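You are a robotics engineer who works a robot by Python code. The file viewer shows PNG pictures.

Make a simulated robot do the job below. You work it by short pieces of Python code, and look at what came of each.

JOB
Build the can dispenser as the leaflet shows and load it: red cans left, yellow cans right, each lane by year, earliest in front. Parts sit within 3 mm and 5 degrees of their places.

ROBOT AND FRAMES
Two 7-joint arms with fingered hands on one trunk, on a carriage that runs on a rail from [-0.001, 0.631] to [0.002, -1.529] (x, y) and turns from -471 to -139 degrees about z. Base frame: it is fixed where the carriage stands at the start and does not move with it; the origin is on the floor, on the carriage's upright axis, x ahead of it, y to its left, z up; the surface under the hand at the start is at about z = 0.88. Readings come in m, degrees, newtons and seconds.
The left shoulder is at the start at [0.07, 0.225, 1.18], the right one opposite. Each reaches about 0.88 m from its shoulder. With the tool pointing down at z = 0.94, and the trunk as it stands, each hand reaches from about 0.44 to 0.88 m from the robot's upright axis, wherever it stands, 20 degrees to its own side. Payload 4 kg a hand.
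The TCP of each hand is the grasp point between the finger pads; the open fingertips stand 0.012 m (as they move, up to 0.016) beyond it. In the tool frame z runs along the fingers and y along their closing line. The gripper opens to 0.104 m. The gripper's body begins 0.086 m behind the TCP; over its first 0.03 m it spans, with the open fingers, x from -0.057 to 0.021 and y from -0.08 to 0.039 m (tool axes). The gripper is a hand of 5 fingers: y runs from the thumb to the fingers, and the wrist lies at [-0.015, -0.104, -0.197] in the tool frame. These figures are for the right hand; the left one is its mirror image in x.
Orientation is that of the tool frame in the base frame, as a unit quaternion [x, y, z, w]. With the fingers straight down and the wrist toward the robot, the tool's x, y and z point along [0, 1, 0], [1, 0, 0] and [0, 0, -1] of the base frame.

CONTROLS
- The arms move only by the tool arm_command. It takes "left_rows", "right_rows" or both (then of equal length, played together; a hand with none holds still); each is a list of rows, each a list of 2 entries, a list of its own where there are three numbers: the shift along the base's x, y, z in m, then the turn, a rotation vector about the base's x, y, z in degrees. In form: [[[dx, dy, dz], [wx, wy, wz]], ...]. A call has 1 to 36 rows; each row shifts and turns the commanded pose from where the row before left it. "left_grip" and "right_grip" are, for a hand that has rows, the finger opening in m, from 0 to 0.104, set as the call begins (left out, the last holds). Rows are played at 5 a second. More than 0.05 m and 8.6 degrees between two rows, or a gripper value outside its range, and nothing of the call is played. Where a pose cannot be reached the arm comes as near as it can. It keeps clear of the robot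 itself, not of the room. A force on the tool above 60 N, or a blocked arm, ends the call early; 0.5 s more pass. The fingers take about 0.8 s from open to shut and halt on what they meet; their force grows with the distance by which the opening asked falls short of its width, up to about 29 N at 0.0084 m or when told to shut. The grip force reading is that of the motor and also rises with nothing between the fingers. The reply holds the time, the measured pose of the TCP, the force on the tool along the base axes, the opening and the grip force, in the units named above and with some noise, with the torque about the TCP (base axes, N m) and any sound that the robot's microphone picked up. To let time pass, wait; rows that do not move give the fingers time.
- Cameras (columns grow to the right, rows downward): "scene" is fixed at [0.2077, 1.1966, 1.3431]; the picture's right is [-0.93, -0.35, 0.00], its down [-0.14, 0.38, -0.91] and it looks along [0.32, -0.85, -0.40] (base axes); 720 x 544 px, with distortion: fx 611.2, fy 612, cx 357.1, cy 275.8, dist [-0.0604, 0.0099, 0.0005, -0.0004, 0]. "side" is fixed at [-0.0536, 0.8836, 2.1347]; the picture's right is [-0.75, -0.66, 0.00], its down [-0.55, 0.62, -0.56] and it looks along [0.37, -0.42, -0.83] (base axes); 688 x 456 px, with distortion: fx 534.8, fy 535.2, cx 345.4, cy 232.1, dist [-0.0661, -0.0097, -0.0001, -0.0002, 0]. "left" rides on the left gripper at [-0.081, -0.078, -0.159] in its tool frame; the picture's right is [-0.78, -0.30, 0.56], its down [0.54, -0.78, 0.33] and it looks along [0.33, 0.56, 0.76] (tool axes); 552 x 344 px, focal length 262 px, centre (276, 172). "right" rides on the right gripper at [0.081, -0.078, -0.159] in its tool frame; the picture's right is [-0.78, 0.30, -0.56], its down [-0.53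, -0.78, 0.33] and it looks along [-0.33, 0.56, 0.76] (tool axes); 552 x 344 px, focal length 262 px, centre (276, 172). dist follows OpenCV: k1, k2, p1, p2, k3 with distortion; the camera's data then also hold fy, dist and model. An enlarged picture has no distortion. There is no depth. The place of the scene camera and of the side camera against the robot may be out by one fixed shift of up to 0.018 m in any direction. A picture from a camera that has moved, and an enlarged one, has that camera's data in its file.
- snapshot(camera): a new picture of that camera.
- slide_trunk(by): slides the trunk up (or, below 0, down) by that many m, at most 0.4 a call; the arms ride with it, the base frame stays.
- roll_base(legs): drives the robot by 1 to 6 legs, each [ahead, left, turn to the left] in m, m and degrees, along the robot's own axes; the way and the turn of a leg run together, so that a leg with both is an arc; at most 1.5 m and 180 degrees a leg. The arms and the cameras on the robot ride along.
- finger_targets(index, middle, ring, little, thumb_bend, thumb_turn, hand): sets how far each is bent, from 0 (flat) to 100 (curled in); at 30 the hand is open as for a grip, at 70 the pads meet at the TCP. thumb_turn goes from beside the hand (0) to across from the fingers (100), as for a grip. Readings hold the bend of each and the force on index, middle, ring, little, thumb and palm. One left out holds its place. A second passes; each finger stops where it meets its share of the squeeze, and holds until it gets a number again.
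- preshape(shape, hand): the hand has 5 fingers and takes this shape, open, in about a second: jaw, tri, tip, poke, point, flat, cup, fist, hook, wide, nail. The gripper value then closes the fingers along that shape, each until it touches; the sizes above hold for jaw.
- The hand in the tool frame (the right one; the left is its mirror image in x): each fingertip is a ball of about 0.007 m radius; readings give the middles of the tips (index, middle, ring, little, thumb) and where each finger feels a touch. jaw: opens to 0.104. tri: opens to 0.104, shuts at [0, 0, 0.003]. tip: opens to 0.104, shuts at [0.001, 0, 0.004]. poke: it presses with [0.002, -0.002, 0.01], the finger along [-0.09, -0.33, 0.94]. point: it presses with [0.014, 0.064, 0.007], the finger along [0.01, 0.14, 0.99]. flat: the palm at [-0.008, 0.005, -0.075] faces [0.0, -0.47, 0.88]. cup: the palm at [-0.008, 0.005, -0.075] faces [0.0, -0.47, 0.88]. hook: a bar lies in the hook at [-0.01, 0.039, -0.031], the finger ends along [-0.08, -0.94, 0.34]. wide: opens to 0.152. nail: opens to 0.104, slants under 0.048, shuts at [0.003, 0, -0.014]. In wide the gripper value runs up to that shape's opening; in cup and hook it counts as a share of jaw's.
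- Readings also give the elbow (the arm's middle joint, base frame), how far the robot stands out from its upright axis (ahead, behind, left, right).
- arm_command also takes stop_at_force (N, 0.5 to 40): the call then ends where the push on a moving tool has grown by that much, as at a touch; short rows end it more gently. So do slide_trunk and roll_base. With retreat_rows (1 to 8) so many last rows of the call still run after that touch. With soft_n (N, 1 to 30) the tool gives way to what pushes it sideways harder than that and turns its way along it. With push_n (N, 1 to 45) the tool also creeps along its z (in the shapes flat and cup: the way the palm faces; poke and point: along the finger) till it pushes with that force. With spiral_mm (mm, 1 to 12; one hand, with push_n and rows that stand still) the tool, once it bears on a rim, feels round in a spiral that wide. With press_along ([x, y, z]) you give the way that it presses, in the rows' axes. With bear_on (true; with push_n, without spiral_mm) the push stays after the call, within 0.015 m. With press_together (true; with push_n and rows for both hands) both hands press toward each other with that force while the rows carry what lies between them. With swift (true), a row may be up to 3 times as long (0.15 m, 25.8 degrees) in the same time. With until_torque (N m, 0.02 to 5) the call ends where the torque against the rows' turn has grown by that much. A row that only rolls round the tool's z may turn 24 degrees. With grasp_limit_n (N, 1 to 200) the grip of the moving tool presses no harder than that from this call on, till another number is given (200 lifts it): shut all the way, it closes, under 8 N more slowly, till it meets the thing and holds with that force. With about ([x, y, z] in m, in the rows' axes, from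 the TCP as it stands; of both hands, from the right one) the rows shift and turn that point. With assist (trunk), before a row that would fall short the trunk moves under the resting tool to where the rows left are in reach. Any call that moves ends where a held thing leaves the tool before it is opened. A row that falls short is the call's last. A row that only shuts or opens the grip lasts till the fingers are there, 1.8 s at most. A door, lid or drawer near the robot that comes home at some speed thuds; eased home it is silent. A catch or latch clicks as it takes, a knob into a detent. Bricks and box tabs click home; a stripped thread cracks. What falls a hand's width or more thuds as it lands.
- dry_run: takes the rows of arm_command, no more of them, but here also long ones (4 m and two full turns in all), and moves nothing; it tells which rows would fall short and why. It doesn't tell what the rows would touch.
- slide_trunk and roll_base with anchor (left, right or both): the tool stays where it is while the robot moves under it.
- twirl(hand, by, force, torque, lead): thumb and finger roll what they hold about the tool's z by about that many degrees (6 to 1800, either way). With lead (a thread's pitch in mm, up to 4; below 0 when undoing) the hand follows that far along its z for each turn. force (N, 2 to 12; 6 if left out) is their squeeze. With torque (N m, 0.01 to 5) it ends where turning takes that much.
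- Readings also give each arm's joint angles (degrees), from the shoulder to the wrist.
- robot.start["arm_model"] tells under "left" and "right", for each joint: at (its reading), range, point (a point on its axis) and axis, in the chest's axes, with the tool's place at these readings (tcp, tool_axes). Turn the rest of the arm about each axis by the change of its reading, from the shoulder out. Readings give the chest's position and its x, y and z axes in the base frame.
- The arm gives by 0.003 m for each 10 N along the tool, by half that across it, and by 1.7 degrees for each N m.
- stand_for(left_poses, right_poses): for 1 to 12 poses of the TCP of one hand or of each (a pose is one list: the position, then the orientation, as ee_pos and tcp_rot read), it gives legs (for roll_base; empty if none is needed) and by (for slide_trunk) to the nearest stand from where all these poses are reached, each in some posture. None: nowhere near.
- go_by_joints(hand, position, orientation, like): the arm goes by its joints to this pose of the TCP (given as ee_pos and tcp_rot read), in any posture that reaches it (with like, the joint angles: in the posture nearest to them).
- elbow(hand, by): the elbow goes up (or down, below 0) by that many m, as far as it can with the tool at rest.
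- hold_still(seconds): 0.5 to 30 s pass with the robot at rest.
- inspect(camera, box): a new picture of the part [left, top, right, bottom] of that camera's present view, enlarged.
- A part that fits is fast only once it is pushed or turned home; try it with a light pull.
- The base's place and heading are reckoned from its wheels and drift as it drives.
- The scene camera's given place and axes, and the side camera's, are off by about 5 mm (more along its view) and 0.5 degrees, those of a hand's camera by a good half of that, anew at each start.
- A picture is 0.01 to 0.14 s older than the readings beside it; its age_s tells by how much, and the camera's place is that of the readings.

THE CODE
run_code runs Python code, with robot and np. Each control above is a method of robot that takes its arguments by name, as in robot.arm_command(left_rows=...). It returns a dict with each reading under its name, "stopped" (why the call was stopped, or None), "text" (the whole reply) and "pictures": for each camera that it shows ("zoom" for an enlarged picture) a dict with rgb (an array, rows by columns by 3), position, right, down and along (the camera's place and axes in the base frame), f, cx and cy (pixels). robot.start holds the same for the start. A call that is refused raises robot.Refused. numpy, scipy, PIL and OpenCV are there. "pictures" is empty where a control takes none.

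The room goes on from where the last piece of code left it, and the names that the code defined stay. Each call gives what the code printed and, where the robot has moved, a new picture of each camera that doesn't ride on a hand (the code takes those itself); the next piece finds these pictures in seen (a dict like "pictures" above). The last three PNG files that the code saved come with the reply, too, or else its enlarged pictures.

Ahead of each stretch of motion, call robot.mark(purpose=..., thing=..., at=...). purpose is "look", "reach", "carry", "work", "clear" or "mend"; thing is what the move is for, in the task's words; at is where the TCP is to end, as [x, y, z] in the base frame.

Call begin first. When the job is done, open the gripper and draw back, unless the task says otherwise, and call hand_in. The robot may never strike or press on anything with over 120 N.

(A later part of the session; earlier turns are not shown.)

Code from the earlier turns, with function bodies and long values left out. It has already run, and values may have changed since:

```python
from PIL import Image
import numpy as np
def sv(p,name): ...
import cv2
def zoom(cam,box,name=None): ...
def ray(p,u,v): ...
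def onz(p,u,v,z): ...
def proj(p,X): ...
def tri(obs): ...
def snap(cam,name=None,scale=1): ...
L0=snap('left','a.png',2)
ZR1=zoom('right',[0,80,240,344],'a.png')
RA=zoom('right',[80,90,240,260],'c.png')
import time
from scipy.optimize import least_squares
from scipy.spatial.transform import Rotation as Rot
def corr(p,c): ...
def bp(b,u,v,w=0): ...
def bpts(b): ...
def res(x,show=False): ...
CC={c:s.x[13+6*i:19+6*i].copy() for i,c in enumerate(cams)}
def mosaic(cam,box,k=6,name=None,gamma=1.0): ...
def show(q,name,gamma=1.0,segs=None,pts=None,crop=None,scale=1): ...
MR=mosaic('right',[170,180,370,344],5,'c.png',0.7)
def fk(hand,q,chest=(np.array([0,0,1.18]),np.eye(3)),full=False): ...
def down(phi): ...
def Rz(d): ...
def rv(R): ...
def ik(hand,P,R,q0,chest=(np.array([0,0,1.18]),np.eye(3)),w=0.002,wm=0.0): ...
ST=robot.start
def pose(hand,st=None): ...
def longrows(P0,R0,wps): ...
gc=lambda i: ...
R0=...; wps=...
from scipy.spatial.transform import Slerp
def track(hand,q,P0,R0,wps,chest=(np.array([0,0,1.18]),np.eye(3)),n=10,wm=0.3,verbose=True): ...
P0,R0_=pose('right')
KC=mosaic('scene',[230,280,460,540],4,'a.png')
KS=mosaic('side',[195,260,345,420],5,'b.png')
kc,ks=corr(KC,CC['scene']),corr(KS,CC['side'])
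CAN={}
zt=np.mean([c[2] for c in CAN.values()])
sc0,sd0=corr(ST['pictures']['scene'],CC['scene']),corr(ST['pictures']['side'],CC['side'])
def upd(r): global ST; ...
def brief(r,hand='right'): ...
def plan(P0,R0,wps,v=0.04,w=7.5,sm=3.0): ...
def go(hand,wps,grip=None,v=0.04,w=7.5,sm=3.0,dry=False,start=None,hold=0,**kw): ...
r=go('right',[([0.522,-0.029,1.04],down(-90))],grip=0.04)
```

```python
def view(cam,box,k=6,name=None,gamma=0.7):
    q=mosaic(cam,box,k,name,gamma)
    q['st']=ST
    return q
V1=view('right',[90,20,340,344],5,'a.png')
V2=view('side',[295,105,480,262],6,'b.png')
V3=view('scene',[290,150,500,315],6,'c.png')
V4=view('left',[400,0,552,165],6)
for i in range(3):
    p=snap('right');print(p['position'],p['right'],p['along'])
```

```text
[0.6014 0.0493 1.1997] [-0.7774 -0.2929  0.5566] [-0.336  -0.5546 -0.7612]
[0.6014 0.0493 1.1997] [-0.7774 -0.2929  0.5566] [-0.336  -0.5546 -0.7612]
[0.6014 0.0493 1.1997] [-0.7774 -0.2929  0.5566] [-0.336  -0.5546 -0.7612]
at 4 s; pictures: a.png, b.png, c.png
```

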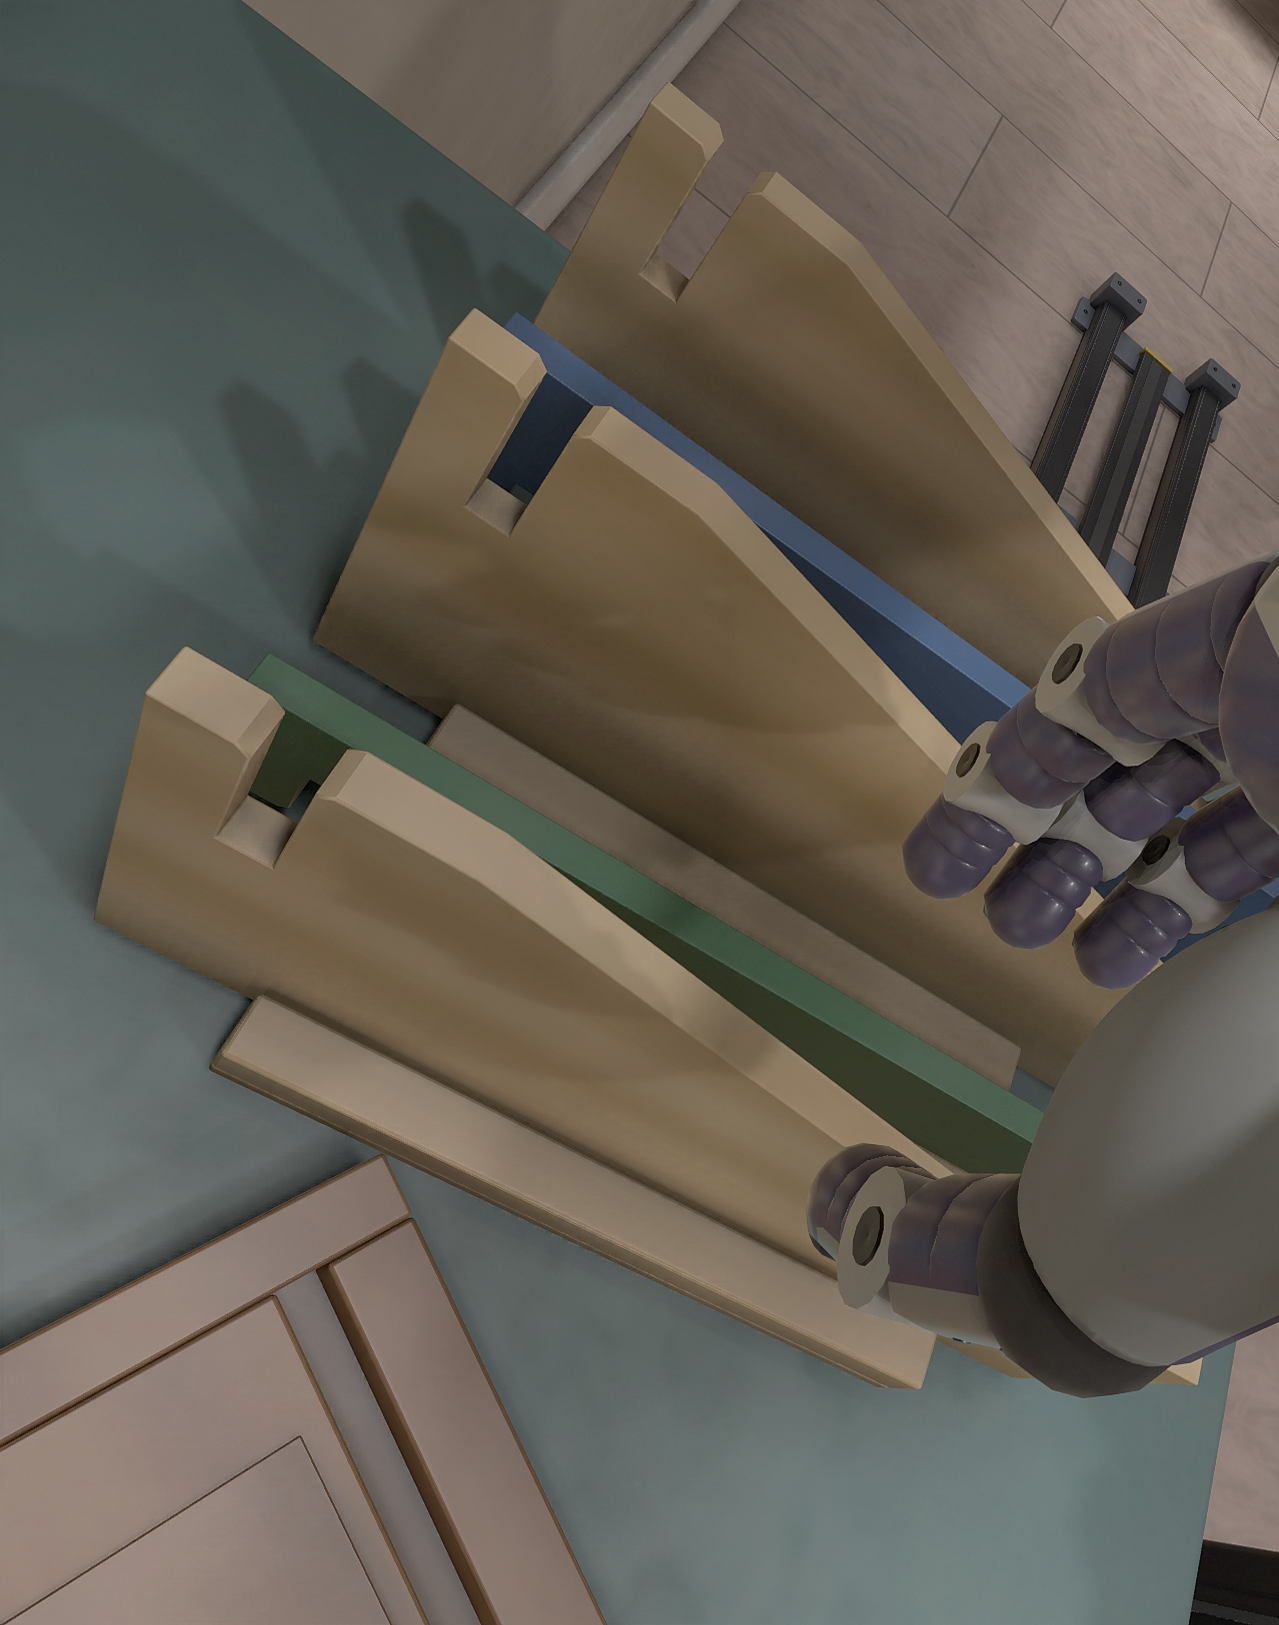

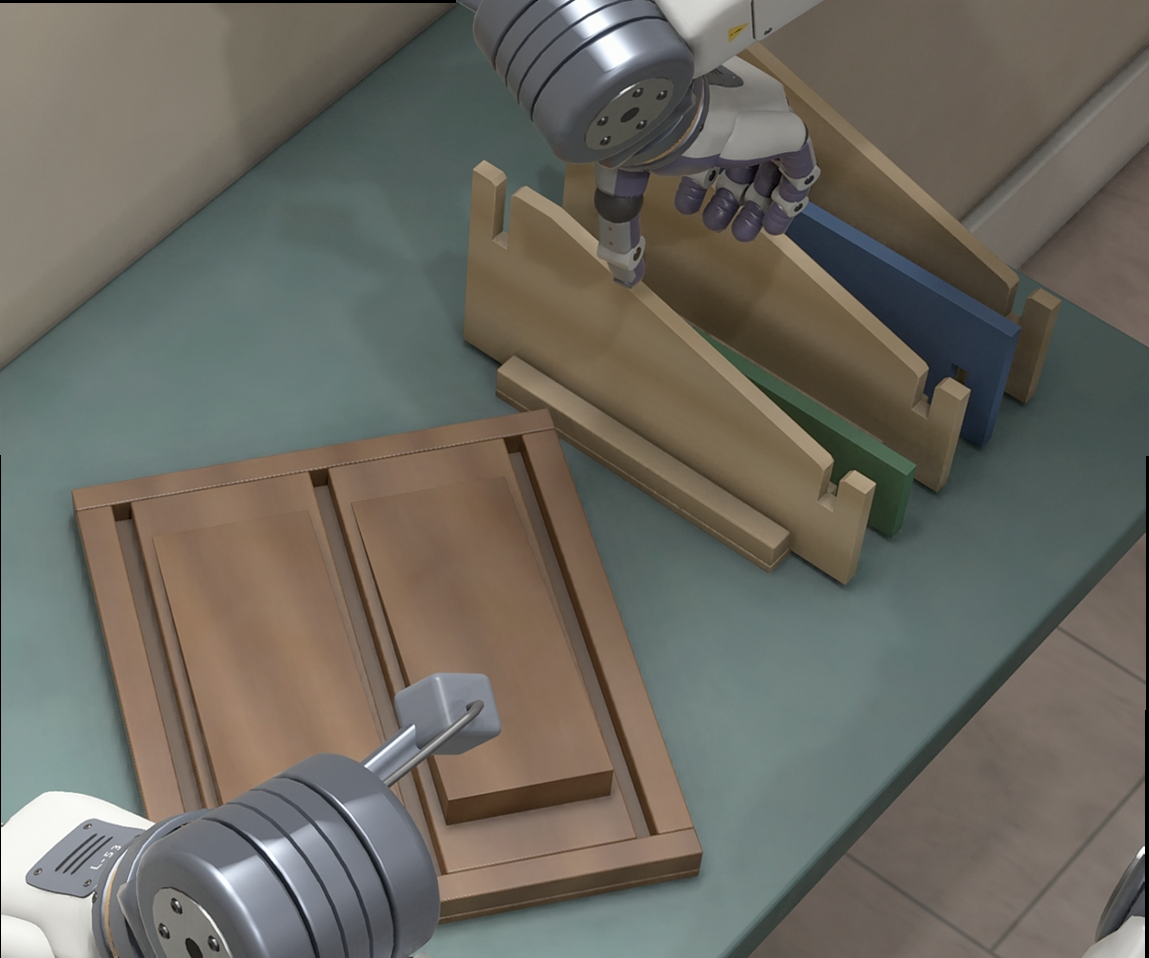

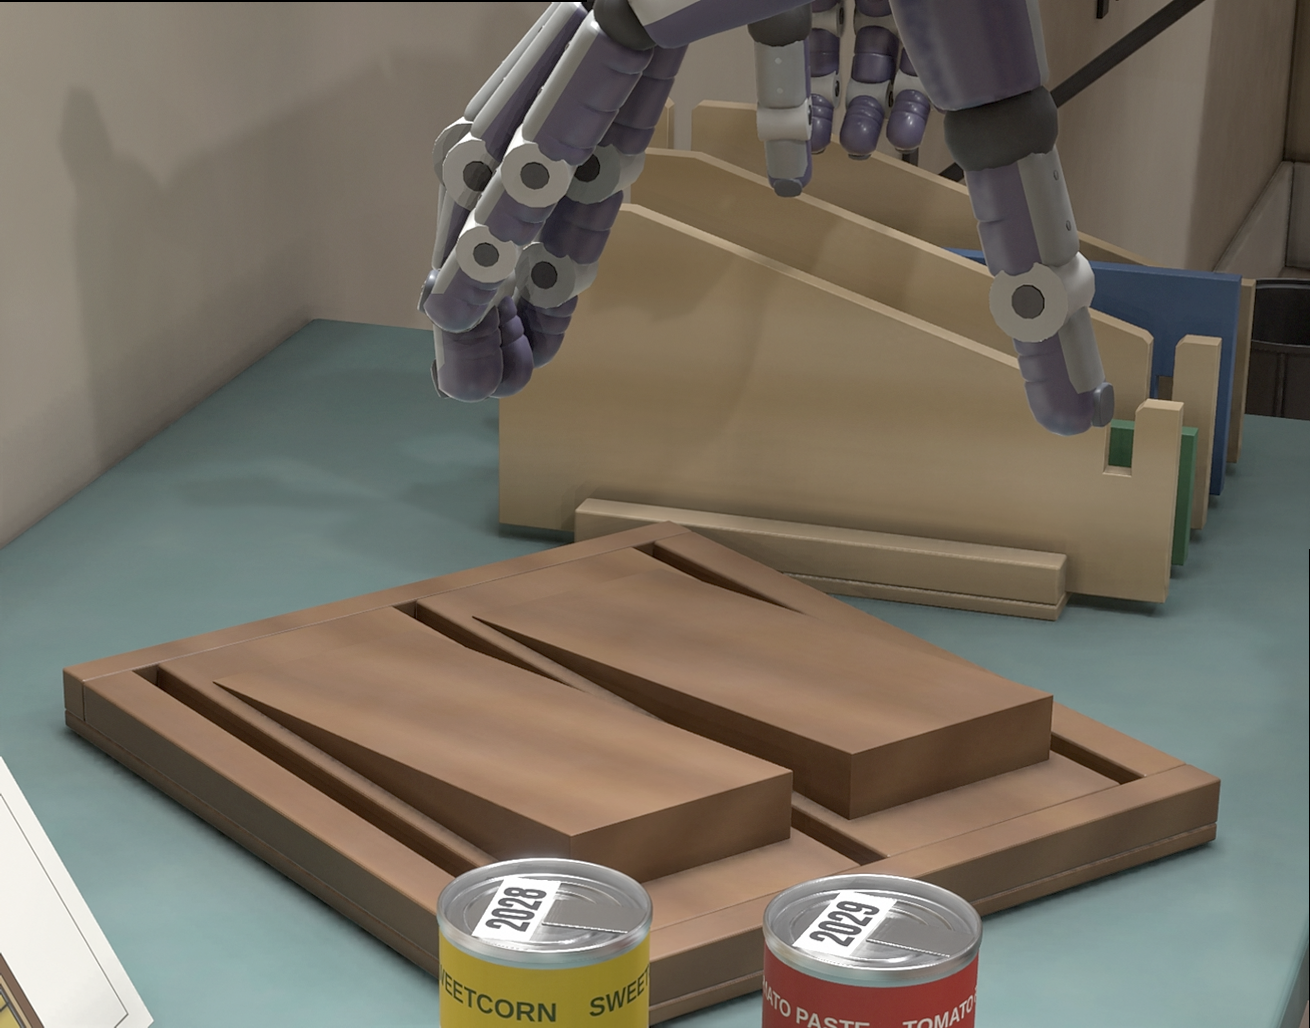

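```python
from scipy.ndimage import map_coordinates, gaussian_filter
def camM(p):
    M=np.array([p['right'],p['down'],p['along']],float);U,_,Vt=np.linalg.svd(M);return U@Vt
PAR={}
for c,p in (('scene',V3),('side',V2),('right',R0 if isinstance(R0,dict) else RA),('left',L0)):
    M=camM(p);PAR['cam_'+c]=np.r_[M@CC[c][:3],M@CC[c][3:]]
def cp(p,par=None):
    par=par or PAR;c=par['cam_'+p['cam']].copy();M=camM(p)
    c=np.r_[M.T@c[:3],M.T@c[3:]]
    if 'id' in p and 'v_'+p['id'] in par: c=c+par['v_'+p['id']]
    return corr(p,c)
# poses: x,y,z in mm; rx,ry,yaw in degrees
def Tp(v): return np.array(v[:3])/1000,Rot.from_euler('xyz',v[3:6],degrees=True).as_matrix()
def vT(P,R): return np.r_[np.array(P)*1000,Rot.from_matrix(R).as_euler('xyz',degrees=True)]
PAR['base']=np.array([522.3,178.8,900.5,0,0,-36.08])
PAR['bdim']=np.array([279.7,249.5,251.3,102.4,10.2,80.1,100.8,-99.7,21.8,21.0]) # L W gl pitch gw rw rf rb rh thick
PAR['wdim']=np.array([250,9,123.,72,15,10,2,85,45,75.]) # L t H h e sw c zs2 zs1 knee
PAR['gdim']=np.array([250,9,50.,25,10.]);PAR['ldim']=np.array([250,9,85.,45,10.]) # L t H slot depth, slot width
for k,y in (('W1',-29),('W2',-108),('W3',-187.5),('G',-67.7),('Bl',-147)): PAR[k]=np.array([509.6,y,884.6,0,0,0.])
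def outline(k,par):
    if k[0]=='W':
        L,t,H,h,e,sw,c,z2,z1,kn=par['wdim']/1000;l=L/2
        return [(-l,0),(l,0),(l,H),(l-e+c,H),(l-e,H-c),(l-e,z2),(l-e-sw,z2),(l-e-sw,H-c),(l-e-sw-c,H),(kn,H),(-l+e+sw+c,h),(-l+e+sw,h-c),(-l+e+sw,z1),(-l+e,z1),(-l+e,h-c),(-l+e-c,h),(-l,h)],t
    L,t,H,sd,sw=par['gdim' if k=='G' else 'ldim']/1000;l=L/2;pi=par['bdim'][3]/1000;o=[(-l,0)];c=0.002
    for s in(-pi,0,pi): o+=[(s-sw/2-c,0),(s-sw/2,c),(s-sw/2,sd),(s+sw/2,sd),(s+sw/2,c),(s+sw/2+c,0)]
    return o+[(l,0),(l,H),(-l,H)],t
def ledges(k,par):
    """edges in the part's frame, shape (n,2,3)"""
    E=[]
    if k=='base':
        L,W,gl,pi,gw,rw,rf,rb,rh,th=par['bdim']/1000
        def loop(ps): 
            for i in range(len(ps)): E.append((ps[i],ps[(i+1)%len(ps)]))
        cs=[(L/2,W/2),(L/2,-W/2),(-L/2,-W/2),(-L/2,W/2)]
        loop([(a,b,0) for a,b in cs])
        for a,b in cs: E.append(((a,b,0),(a,b,-th*0.7)))
        for v in(pi,0,-pi): loop([(gl/2,v+gw/2,0),(gl/2,v-gw/2,0),(-gl/2,v-gw/2,0),(-gl/2,v+gw/2,0)])
        for v in(pi/2,-pi/2):
            loop([(rf,v+rw/2,0),(rf,v-rw/2,0),(rb,v-rw/2,rh),(rb,v+rw/2,rh)])
            for s in(1,-1): E.append(((rb,v+s*rw/2,0),(rb,v+s*rw/2,rh)))
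            E.append(((rb,v+rw/2,0),(rb,v-rw/2,0)))
        return np.array(E,float)
    o,t=outline(k,par);n=len(o)
    for s in(1,-1):
        for i in range(n): E.append(((o[i][0],s*t/2,o[i][1]),(o[(i+1)%n][0],s*t/2,o[(i+1)%n][1])))
    for a,z in o: E.append(((a,t/2,z),(a,-t/2,z)))
    return np.array(E,float)
def wedges(k,par):
    P,R=Tp(par[k]);return ledges(k,par)@R.T+P
from matplotlib.path import Path as MPath
```

```text
Traceback (most recent call last):
  File "code18", line 51, in <module>
    from matplotlib.path import Path as MPath
ModuleNotFoundError: No module named 'matplotlib'
at 4 s; pictures: none, as the robot has not moved
```

```python
def inpoly(x,y,poly):
    poly=np.array(poly);ins=np.zeros(len(x),bool)
    for i in range(len(poly)):
        x1,y1=poly[i];x2,y2=poly[(i+1)%len(poly)]
        if y1==y2: continue
        ins^=((y1>y)!=(y2>y))&(x<(x2-x1)*(y-y1)/(y2-y1)+x1)
    return ins
def prism_hit(o,X,poly,y0,y1,eps=0.0012):
    """is the way from o to X (local) blocked by the prism"""
    D=X-o;Ln=np.linalg.norm(D,axis=1);tm=1-eps/Ln;hit=np.zeros(len(X),bool)
    with np.errstate(all='ignore'):
        for y in(y0,y1):
            t=(y-o[1])/D[:,1];Q=o+D*t[:,None];hit|=(t>0)&(t<tm)&inpoly(Q[:,0],Q[:,2],poly)
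        for i in range(len(poly)):
            a=np.array(poly[i]);e=np.array(poly[(i+1)%len(poly)])-a
            den=D[:,0]*e[1]-D[:,2]*e[0];t=((a[0]-o[0])*e[1]-(a[1]-o[2])*e[0])/den;s=((a[0]-o[0])*D[:,2]-(a[1]-o[2])*D[:,0])/den
            y=o[1]+D[:,1]*t;hit|=(t>0)&(t<tm)&(s>=0)&(s<=1)&(y>y0)&(y<y1)
    return hit
def prisms(k,par):
    if k=='base':
        L,W,gl,pi,gw,rw,rf,rb,rh,th=par['bdim']/1000
        out=[([(-L/2,-th),(L/2,-th),(L/2,0),(-L/2,0)],-W/2,W/2)]
        for v in(pi/2,-pi/2): out.append(([(rb,0),(rf,0),(rb,rh)],v-rw/2,v+rw/2))
        return out
    if k=='rack':
        return [([(-0.09,-0.005),(0.09,-0.005),(0.09,0.013),(-0.09,0.013)],y-0.015 if 0 else y-0.0,y+0.015) for y in(0.0045,)]+[([(-0.09,-0.005),(0.09,-0.005),(0.09,0.013),(-0.09,0.013)],y-0.035,y-0.005) for y in(0,-0.0395,-0.079,-0.1185)]
    o,t=outline(k,par);return [(o,-t/2,t/2)]
PAR['rack']=PAR['W1'].copy()
def visible(q,X,objs,par):
    v=np.ones(len(X),bool)
    for k in objs:
        P,R=Tp(par[k]);o=(np.array(q['position'])-P)@R;Xl=(X-P)@R
        for pr in prisms(k,par): v&=~prism_hit(o,Xl,*pr)
    return v
def robotmask(p):
    if 'mask' in p: return p['mask']
    im=cv2.GaussianBlur(np.asarray(p['rgb']),(0,0),2).astype(np.float32)+1
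    r,g,b=im[...,0],im[...,1],im[...,2]
    m=((b>g*1.03)&(r>g*0.93))|((abs(r-g)<0.085*g)&(b>0.87*g))|(im.sum(2)<12)
    m=cv2.morphologyEx(m.astype(np.uint8),cv2.MORPH_OPEN,np.ones((9,9),np.uint8))
    m=cv2.dilate(m,np.ones((13,13),np.uint8))
    for poly in p.get('hide',[]): cv2.fillPoly(m,[np.array(poly,np.int32)],1)
    p['mask']=m>0;return p['mask']
def measure(p,keys,occl,par,R=6,step=7,thr=1.0,sel=None):
    """match the model's edges with the picture's; returns (key, edge no., s, target pixel, normal, weight)"""
    q=cp(p,par);Hh,Ww=p['rgb'].shape[:2]
    if 'lab' not in p:
        p['lab']=gaussian_filter(255*(np.asarray(p['rgb']).astype(np.float32)/255)**0.7,(1,1,0))
    mk=robotmask(p);out=[]
    for k in keys:
        E=wedges(k,par);ids=[];ss=[]
        for i,(a,b) in enumerate(E):
            if sel is not None and not sel(k,i): continue
            if min((a-q['position'])@q['along'],(b-q['position'])@q['along'])<0.02: continue
            uv=proj(q,[a,b]);n=int(min(np.linalg.norm(uv[1]-uv[0]),4000)/step)
            if n<3: continue
            s=(np.arange(1,n-1)+0.5)/n;ids+=[i]*len(s);ss+=list(s)
        if not ids: continue
        ids=np.array(ids);ss=np.array(ss);X=E[ids,0]*(1-ss[:,None])+E[ids,1]*ss[:,None]
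        uv=proj(q,X);ok=(uv[:,0]>R+8)&(uv[:,1]>R+8)&(uv[:,0]<Ww-R-9)&(uv[:,1]<Hh-R-9)
        ok[ok]=~mk[uv[ok,1].astype(int),uv[ok,0].astype(int)];ok[ok]=visible(q,X[ok],occl,par)
        ids,ss,X,uv=ids[ok],ss[ok],X[ok],uv[ok]
        if not len(ids): continue
        t=proj(q,X+(E[ids,1]-E[ids,0])*1e-3)-uv;t/=np.linalg.norm(t,axis=1)[:,None];nn=np.stack([-t[:,1],t[:,0]],1)
        d=np.arange(-R-1.5,R+1.51,0.5);al=np.array([-4,-2,0,2,4.])
        G=uv[:,None,None,:]+nn[:,None,None,:]*d[None,:,None,None]+t[:,None,None,:]*al[None,None,:,None]
        pr=np.stack([map_coordinates(p['lab'][...,c],[G[...,1],G[...,0]],order=1).mean(2) for c in range(3)],-1)
        g=np.linalg.norm(pr[:,2:]-pr[:,:-2],axis=2);dd=d[1:-1]
        pk=(g[:,1:-1]>=g[:,:-2])&(g[:,1:-1]>g[:,2:]);sc=np.where(pk,np.sqrt(g[:,1:-1])*np.exp(-0.5*(dd[1:-1]/(R*0.8))**2),0)
        j=sc.argmax(1)+1;I=np.arange(len(j));good=(sc.max(1)>0)&(g[I,j]>thr*2)
        y0,y1,y2=g[I,j-1],g[I,j],g[I,j+1];off=dd[j]+0.25*(y0-y2)/np.minimum(y0-2*y1+y2,-1e-6)
        out.append((k,ids[good],ss[good],(uv+nn*off[:,None])[good],nn[good]))
    return out
PRI={'cam_scene':np.array([10,10,12,.5,.5,.5]),'cam_side':np.array([10,10,12,.5,.5,.5]),'cam_right':np.array([2,2,3,.3,.3,.3]),'cam_left':np.array([2,2,3,.3,.3,.3])}
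def fit(jobs,free,par,Rs=(8,5,3,3),prior=None,verbose=True,link=None):
    """jobs: (picture, keys, occluders[, sel]); free: {name: indices or None}; prior: {name:(mean,sigma)}"""
    par={k:np.array(v,float) for k,v in par.items()};prior=prior or {}
    idx=[(k,i) for k,v in free.items() for i in (range(len(par[k])) if v is None else v)]
    def put(x):
        pr={k:v.copy() for k,v in par.items()}
        for (k,i),xx in zip(idx,x): pr[k][i]=xx
        if link: link(pr)
        return pr
    for R in Rs:
        if link: link(par)
        Ms=[measure(j[0],j[1],j[2],par,R=R,sel=j[3] if len(j)>3 else None) for j in jobs]
        x0=np.array([par[k][i] for k,i in idx])
        def f(x,split=False):
            pr=put(x);rs=[];Ec={}
            for j,M in zip(jobs,Ms):
                q=cp(j[0],pr);r=[]
                for k,ids,ss,tg,nn in M:
                    if k not in Ec: Ec[k]=wedges(k,pr)
                    E=Ec[k];X=E[ids,0]*(1-ss[:,None])+E[ids,1]*ss[:,None];r.append(((proj(q,X)-tg)*nn).sum(1))
                rs.append(np.concatenate(r) if r else np.zeros(0))
            if split: return rs
            r=np.concatenate(rs);c=max(0.8,R/4);r=np.sign(r)*c*np.sqrt(np.log1p((r/c)**2))/3.0
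            pp=[(pr[k][i]-prior[k][0][i])/prior[k][1][i] if k in prior else (pr[k][i]/PRI[k][i] if k in PRI else (xx-x00)/30) for (k,i),xx,x00 in zip(idx,x,x0)]
            return np.r_[r,pp]
        s=least_squares(f,x0,diff_step=None,x_scale='jac',max_nfev=15,method='trf')
        rs=f(s.x,True);par=put(s.x)
    sd=np.sqrt(np.diag(np.linalg.pinv(s.jac.T@s.jac)))
    if verbose:
        print('  '.join(f"{j[0]['cam']}:{len(r)}pts med {np.median(abs(r)) if len(r) else 0:.2f}" for j,r in zip(jobs,rs)))
        for k in free: print(k,par[k].round(2),'+-',np.array([sd[n] for n,(kk,i) in enumerate(idx) if kk==k]).round(2))
    return par
def overlay(p,keys,occl,par,name,crop=None,scale=1,gamma=0.7,mask=False,pts=None):
    q=cp(p,par);im=(255*(np.asarray(p['rgb'])/255.)**gamma).astype(np.uint8)
    if mask: im[robotmask(p)]//=2
    ox,oy=(crop[:2] if crop else (0,0))
    if crop: im=im[crop[1]:crop[3],crop[0]:crop[2]]
    if scale!=1: im=cv2.resize(im,None,fx=scale,fy=scale,interpolation=cv2.INTER_CUBIC if scale>1 else cv2.INTER_AREA)
    im=np.ascontiguousarray(im)
    def dots(X,col,r=12):
        X=X[(X-q['position'])@q['along']>0.02]
        for u in (proj(q,X)-[ox,oy]+0.5)*scale-0.5 if len(X) else []:
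            if abs(u).max()<5000: cv2.circle(im,(int(round(u[0]*16)),int(round(u[1]*16))),r,col,-1,cv2.LINE_AA,4)
    for k in keys:
        X=np.concatenate([np.linspace(a,b,max(2,int(np.linalg.norm(a-b)/0.002))) for a,b in wedges(k,par)])
        dots(X[visible(q,X,occl,par)],(0,255,255) if k=='base' else (255,0,80))
    if pts is not None: dots(np.array(pts),(255,255,0),20)
    Image.fromarray(im).save(name)
ALL=['base','W1','W2','W3','G','Bl'];OC=ALL+['rack']
overlay(V1,ALL,OC,PAR,'a.png',mask=True);overlay(V2,ALL,OC,PAR,'b.png',mask=True);overlay(V3,ALL,OC,PAR,'c.png',mask=True)
```

```text
at 4 s; pictures: a.png, b.png, c.png
```

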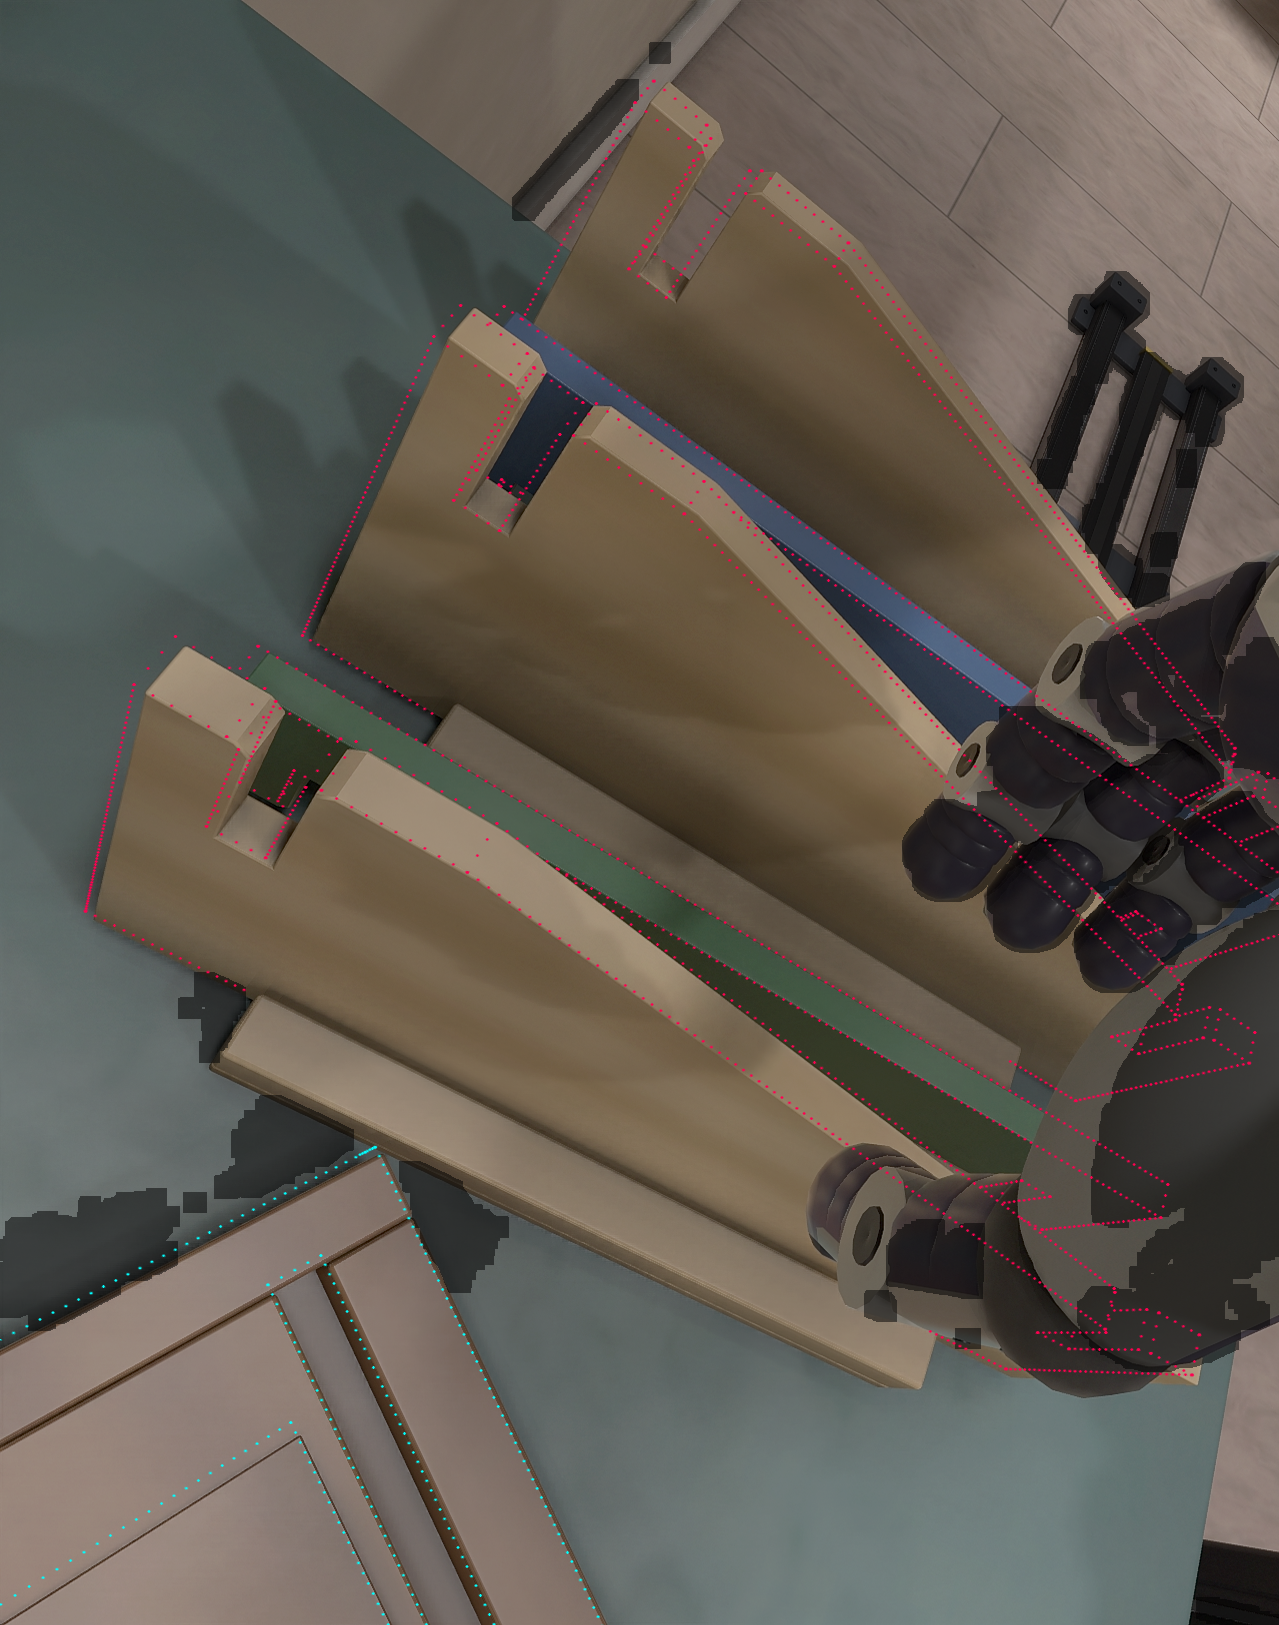

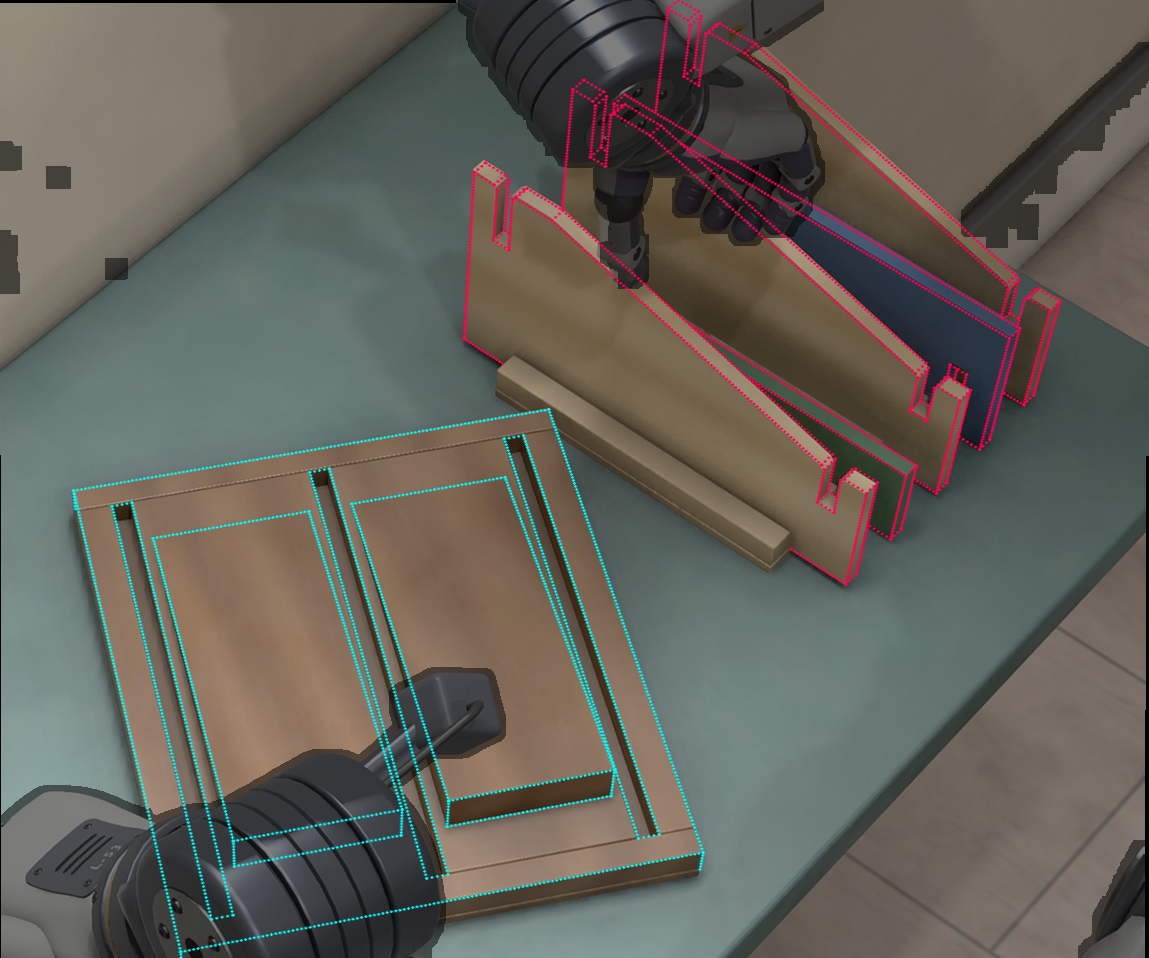

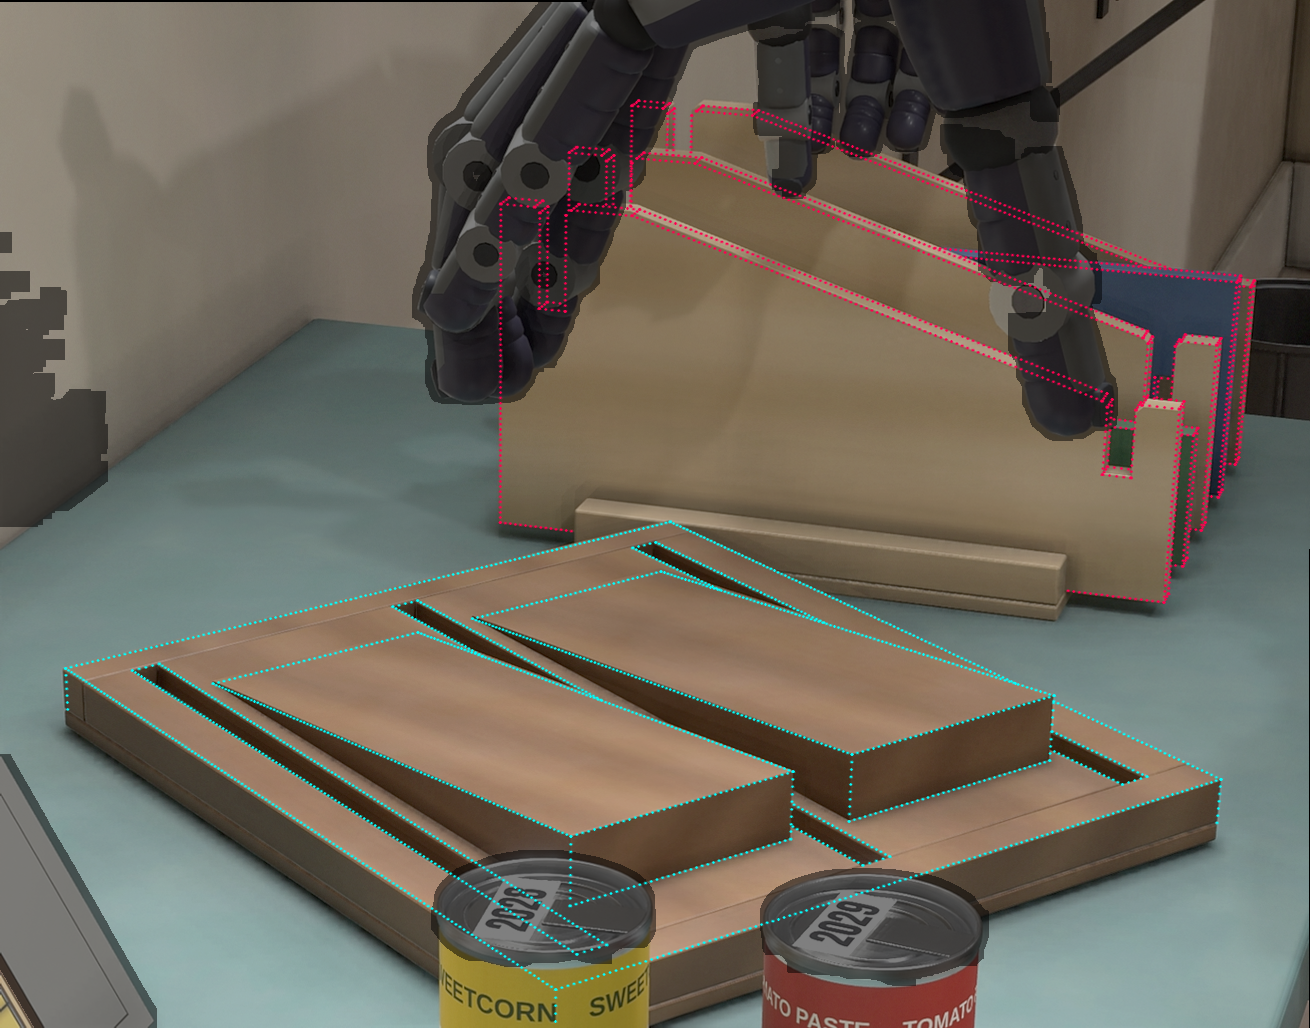

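```python
def robotmask(p):
    if 'mask' in p: return p['mask']
    im=cv2.GaussianBlur(np.asarray(p['rgb']),(0,0),2).astype(np.float32)+1
    r,g,b=im[...,0],im[...,1],im[...,2]
    if p['cam'] in('right',): m=((b>g*1.0)&(r>g*1.0))|((r>g*1.0)&(r<1.16*g)&(b>0.80*g))
    else: m=((b>g*1.03)&(r>g*0.9))|((abs(r-g)<0.085*g)&(b>0.87*g))
    m|=im.sum(2)<8
    m=cv2.morphologyEx(m.astype(np.uint8),cv2.MORPH_OPEN,np.ones((9,9),np.uint8))
    m=cv2.dilate(m,np.ones((13,13),np.uint8))
    for poly in p.get('hide',[]): cv2.fillPoly(m,[np.array(poly,np.int32)],1)
    p['mask']=m>0;return p['mask']
RA['cam']='right';ZR1['cam']='right'
for p in(V1,V2,V3,V4,MR,RA): p.pop('mask',None)
V1['hide']=[[(800,1140),(1010,1170),(1040,1050),(1279,900),(1279,1420),(960,1370),(830,1310)],[(890,800),(1030,620),(1279,550),(1279,1000),(1080,1000),(900,900)]]
V3['hide']=[[(430,850),(990,860),(990,1030),(430,1030)]]
MR['hide']=[[(310,620),(430,480),(600,360),(700,200),(1030,60),(1030,470),(760,590),(520,700),(330,735)]]
V1['id']='V1';PAR['v_V1']=np.array([0,0,0,0,0,0.]);MR['id']=RA['id']='V0';PAR['v_V0']=np.zeros(6)
vp={'v_V1':(np.zeros(6),np.array([.5,.5,.5,.05,.05,.05])),'v_V0':(np.zeros(6),np.array([.5,.5,.5,.05,.05,.05]))}
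J0=[(V1,ALL,OC),(V2,ALL,OC),(V3,ALL,OC),(V4,['base'],OC),(MR,ALL,OC),(RA,['base'],OC)]
t0=time.time()
free={'cam_scene':None,'cam_side':None,'cam_right':None,'cam_left':None,'base':[0,1,2,5],'W1':[0,1,2],'W2':[0,1,2],'W3':[0,1,2],'G':[0,1,2],'Bl':[0,1,2],'v_V1':None,'v_V0':None}
P1=fit(J0,free,PAR,Rs=(16,12),prior=vp,verbose=False)
free.update({'bdim':range(9),'wdim':None,'gdim':[0,1,2],'ldim':[0,1,2],'W1':[0,1,2,3,5],'W2':[0,1,2,3,5],'W3':[0,1,2,3,5]})
P1=fit(J0,free,P1,Rs=(8,5,3),prior=vp);print(time.time()-t0)
overlay(V1,ALL,OC,P1,'a.png',mask=True);overlay(V4,ALL,OC,P1,'b.png',mask=True);overlay(MR,ALL,OC,P1,'c.png',mask=True)
```

```text
right:1491pts med 0.18  side:1283pts med 0.21  scene:1556pts med 0.36  left:1176pts med 0.40  right:785pts med 0.14  right:504pts med 0.51
cam_scene [  3.99 -11.45  -8.85  -0.1    0.09   0.5 ] +- [1.74 2.3  4.04 0.05 0.07 0.04]
cam_side [ 1.6   2.52 -8.58  0.18  0.15 -0.12] +- [3.13 3.33 4.71 0.12 0.11 0.06]
cam_right [-2.5  -0.36 -0.66  0.03 -0.17 -0.11] +- [1.14 0.76 1.4  0.07 0.07 0.05]
cam_left [ 1.16 -1.48 -1.65 -0.16 -0.08  0.2 ] +- [1.4  1.4  1.49 0.1  0.11 0.09]
base [521.4  180.67 901.78   0.     0.   -35.99] +- [0.6  0.73 2.18 0.07]
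W1 [509.21 -27.07 884.96  -0.03   0.    -0.02] +- [0.59 0.63 2.23 0.1  0.07]
W2 [ 509.18 -107.23  884.93   -0.02    0.      0.01] +- [0.61 0.83 2.25 0.15 0.09]
W3 [ 509.12 -187.67  884.83   -0.18    0.     -0.01] +- [0.64 1.29 2.26 0.42 0.17]
G [509.16 -67.27 881.66   0.     0.     0.  ] +- [0.61 0.71 2.46]
Bl [ 509.18 -147.35  885.01    0.      0.      0.  ] +- [0.65 0.95 2.27]
v_V1 [ 0.03  0.01 -0.11  0.   -0.01  0.03] +- [0.49 0.49 0.4  0.05 0.05 0.04]
v_V0 [-0.03  0.11  0.04 -0.01 -0.   -0.03] +- [0.49 0.49 0.4  0.05 0.05 0.04]
bdim [279.9  248.65 252.85 102.07  10.43  79.56 100.83 -99.8   22.08  21.  ] +- [0.97 0.87 0.96 0.36 0.08 0.28 0.36 0.36 0.17]
wdim [249.84   8.83 124.6   71.52  14.99   9.6    2.5   84.5   45.63  75.12] +- [0.89 0.06 0.55 0.39 0.1  0.1  0.11 0.48 0.85 0.48]
gdim [249.55   8.81  52.58  25.    10.  ] +- [0.94 0.11 0.98]
ldim [249.74   8.89  84.36  45.    10.  ] +- [0.98 0.14 0.71]
47.5581214427948
at 4 s; pictures: a.png, b.png, c.png
```

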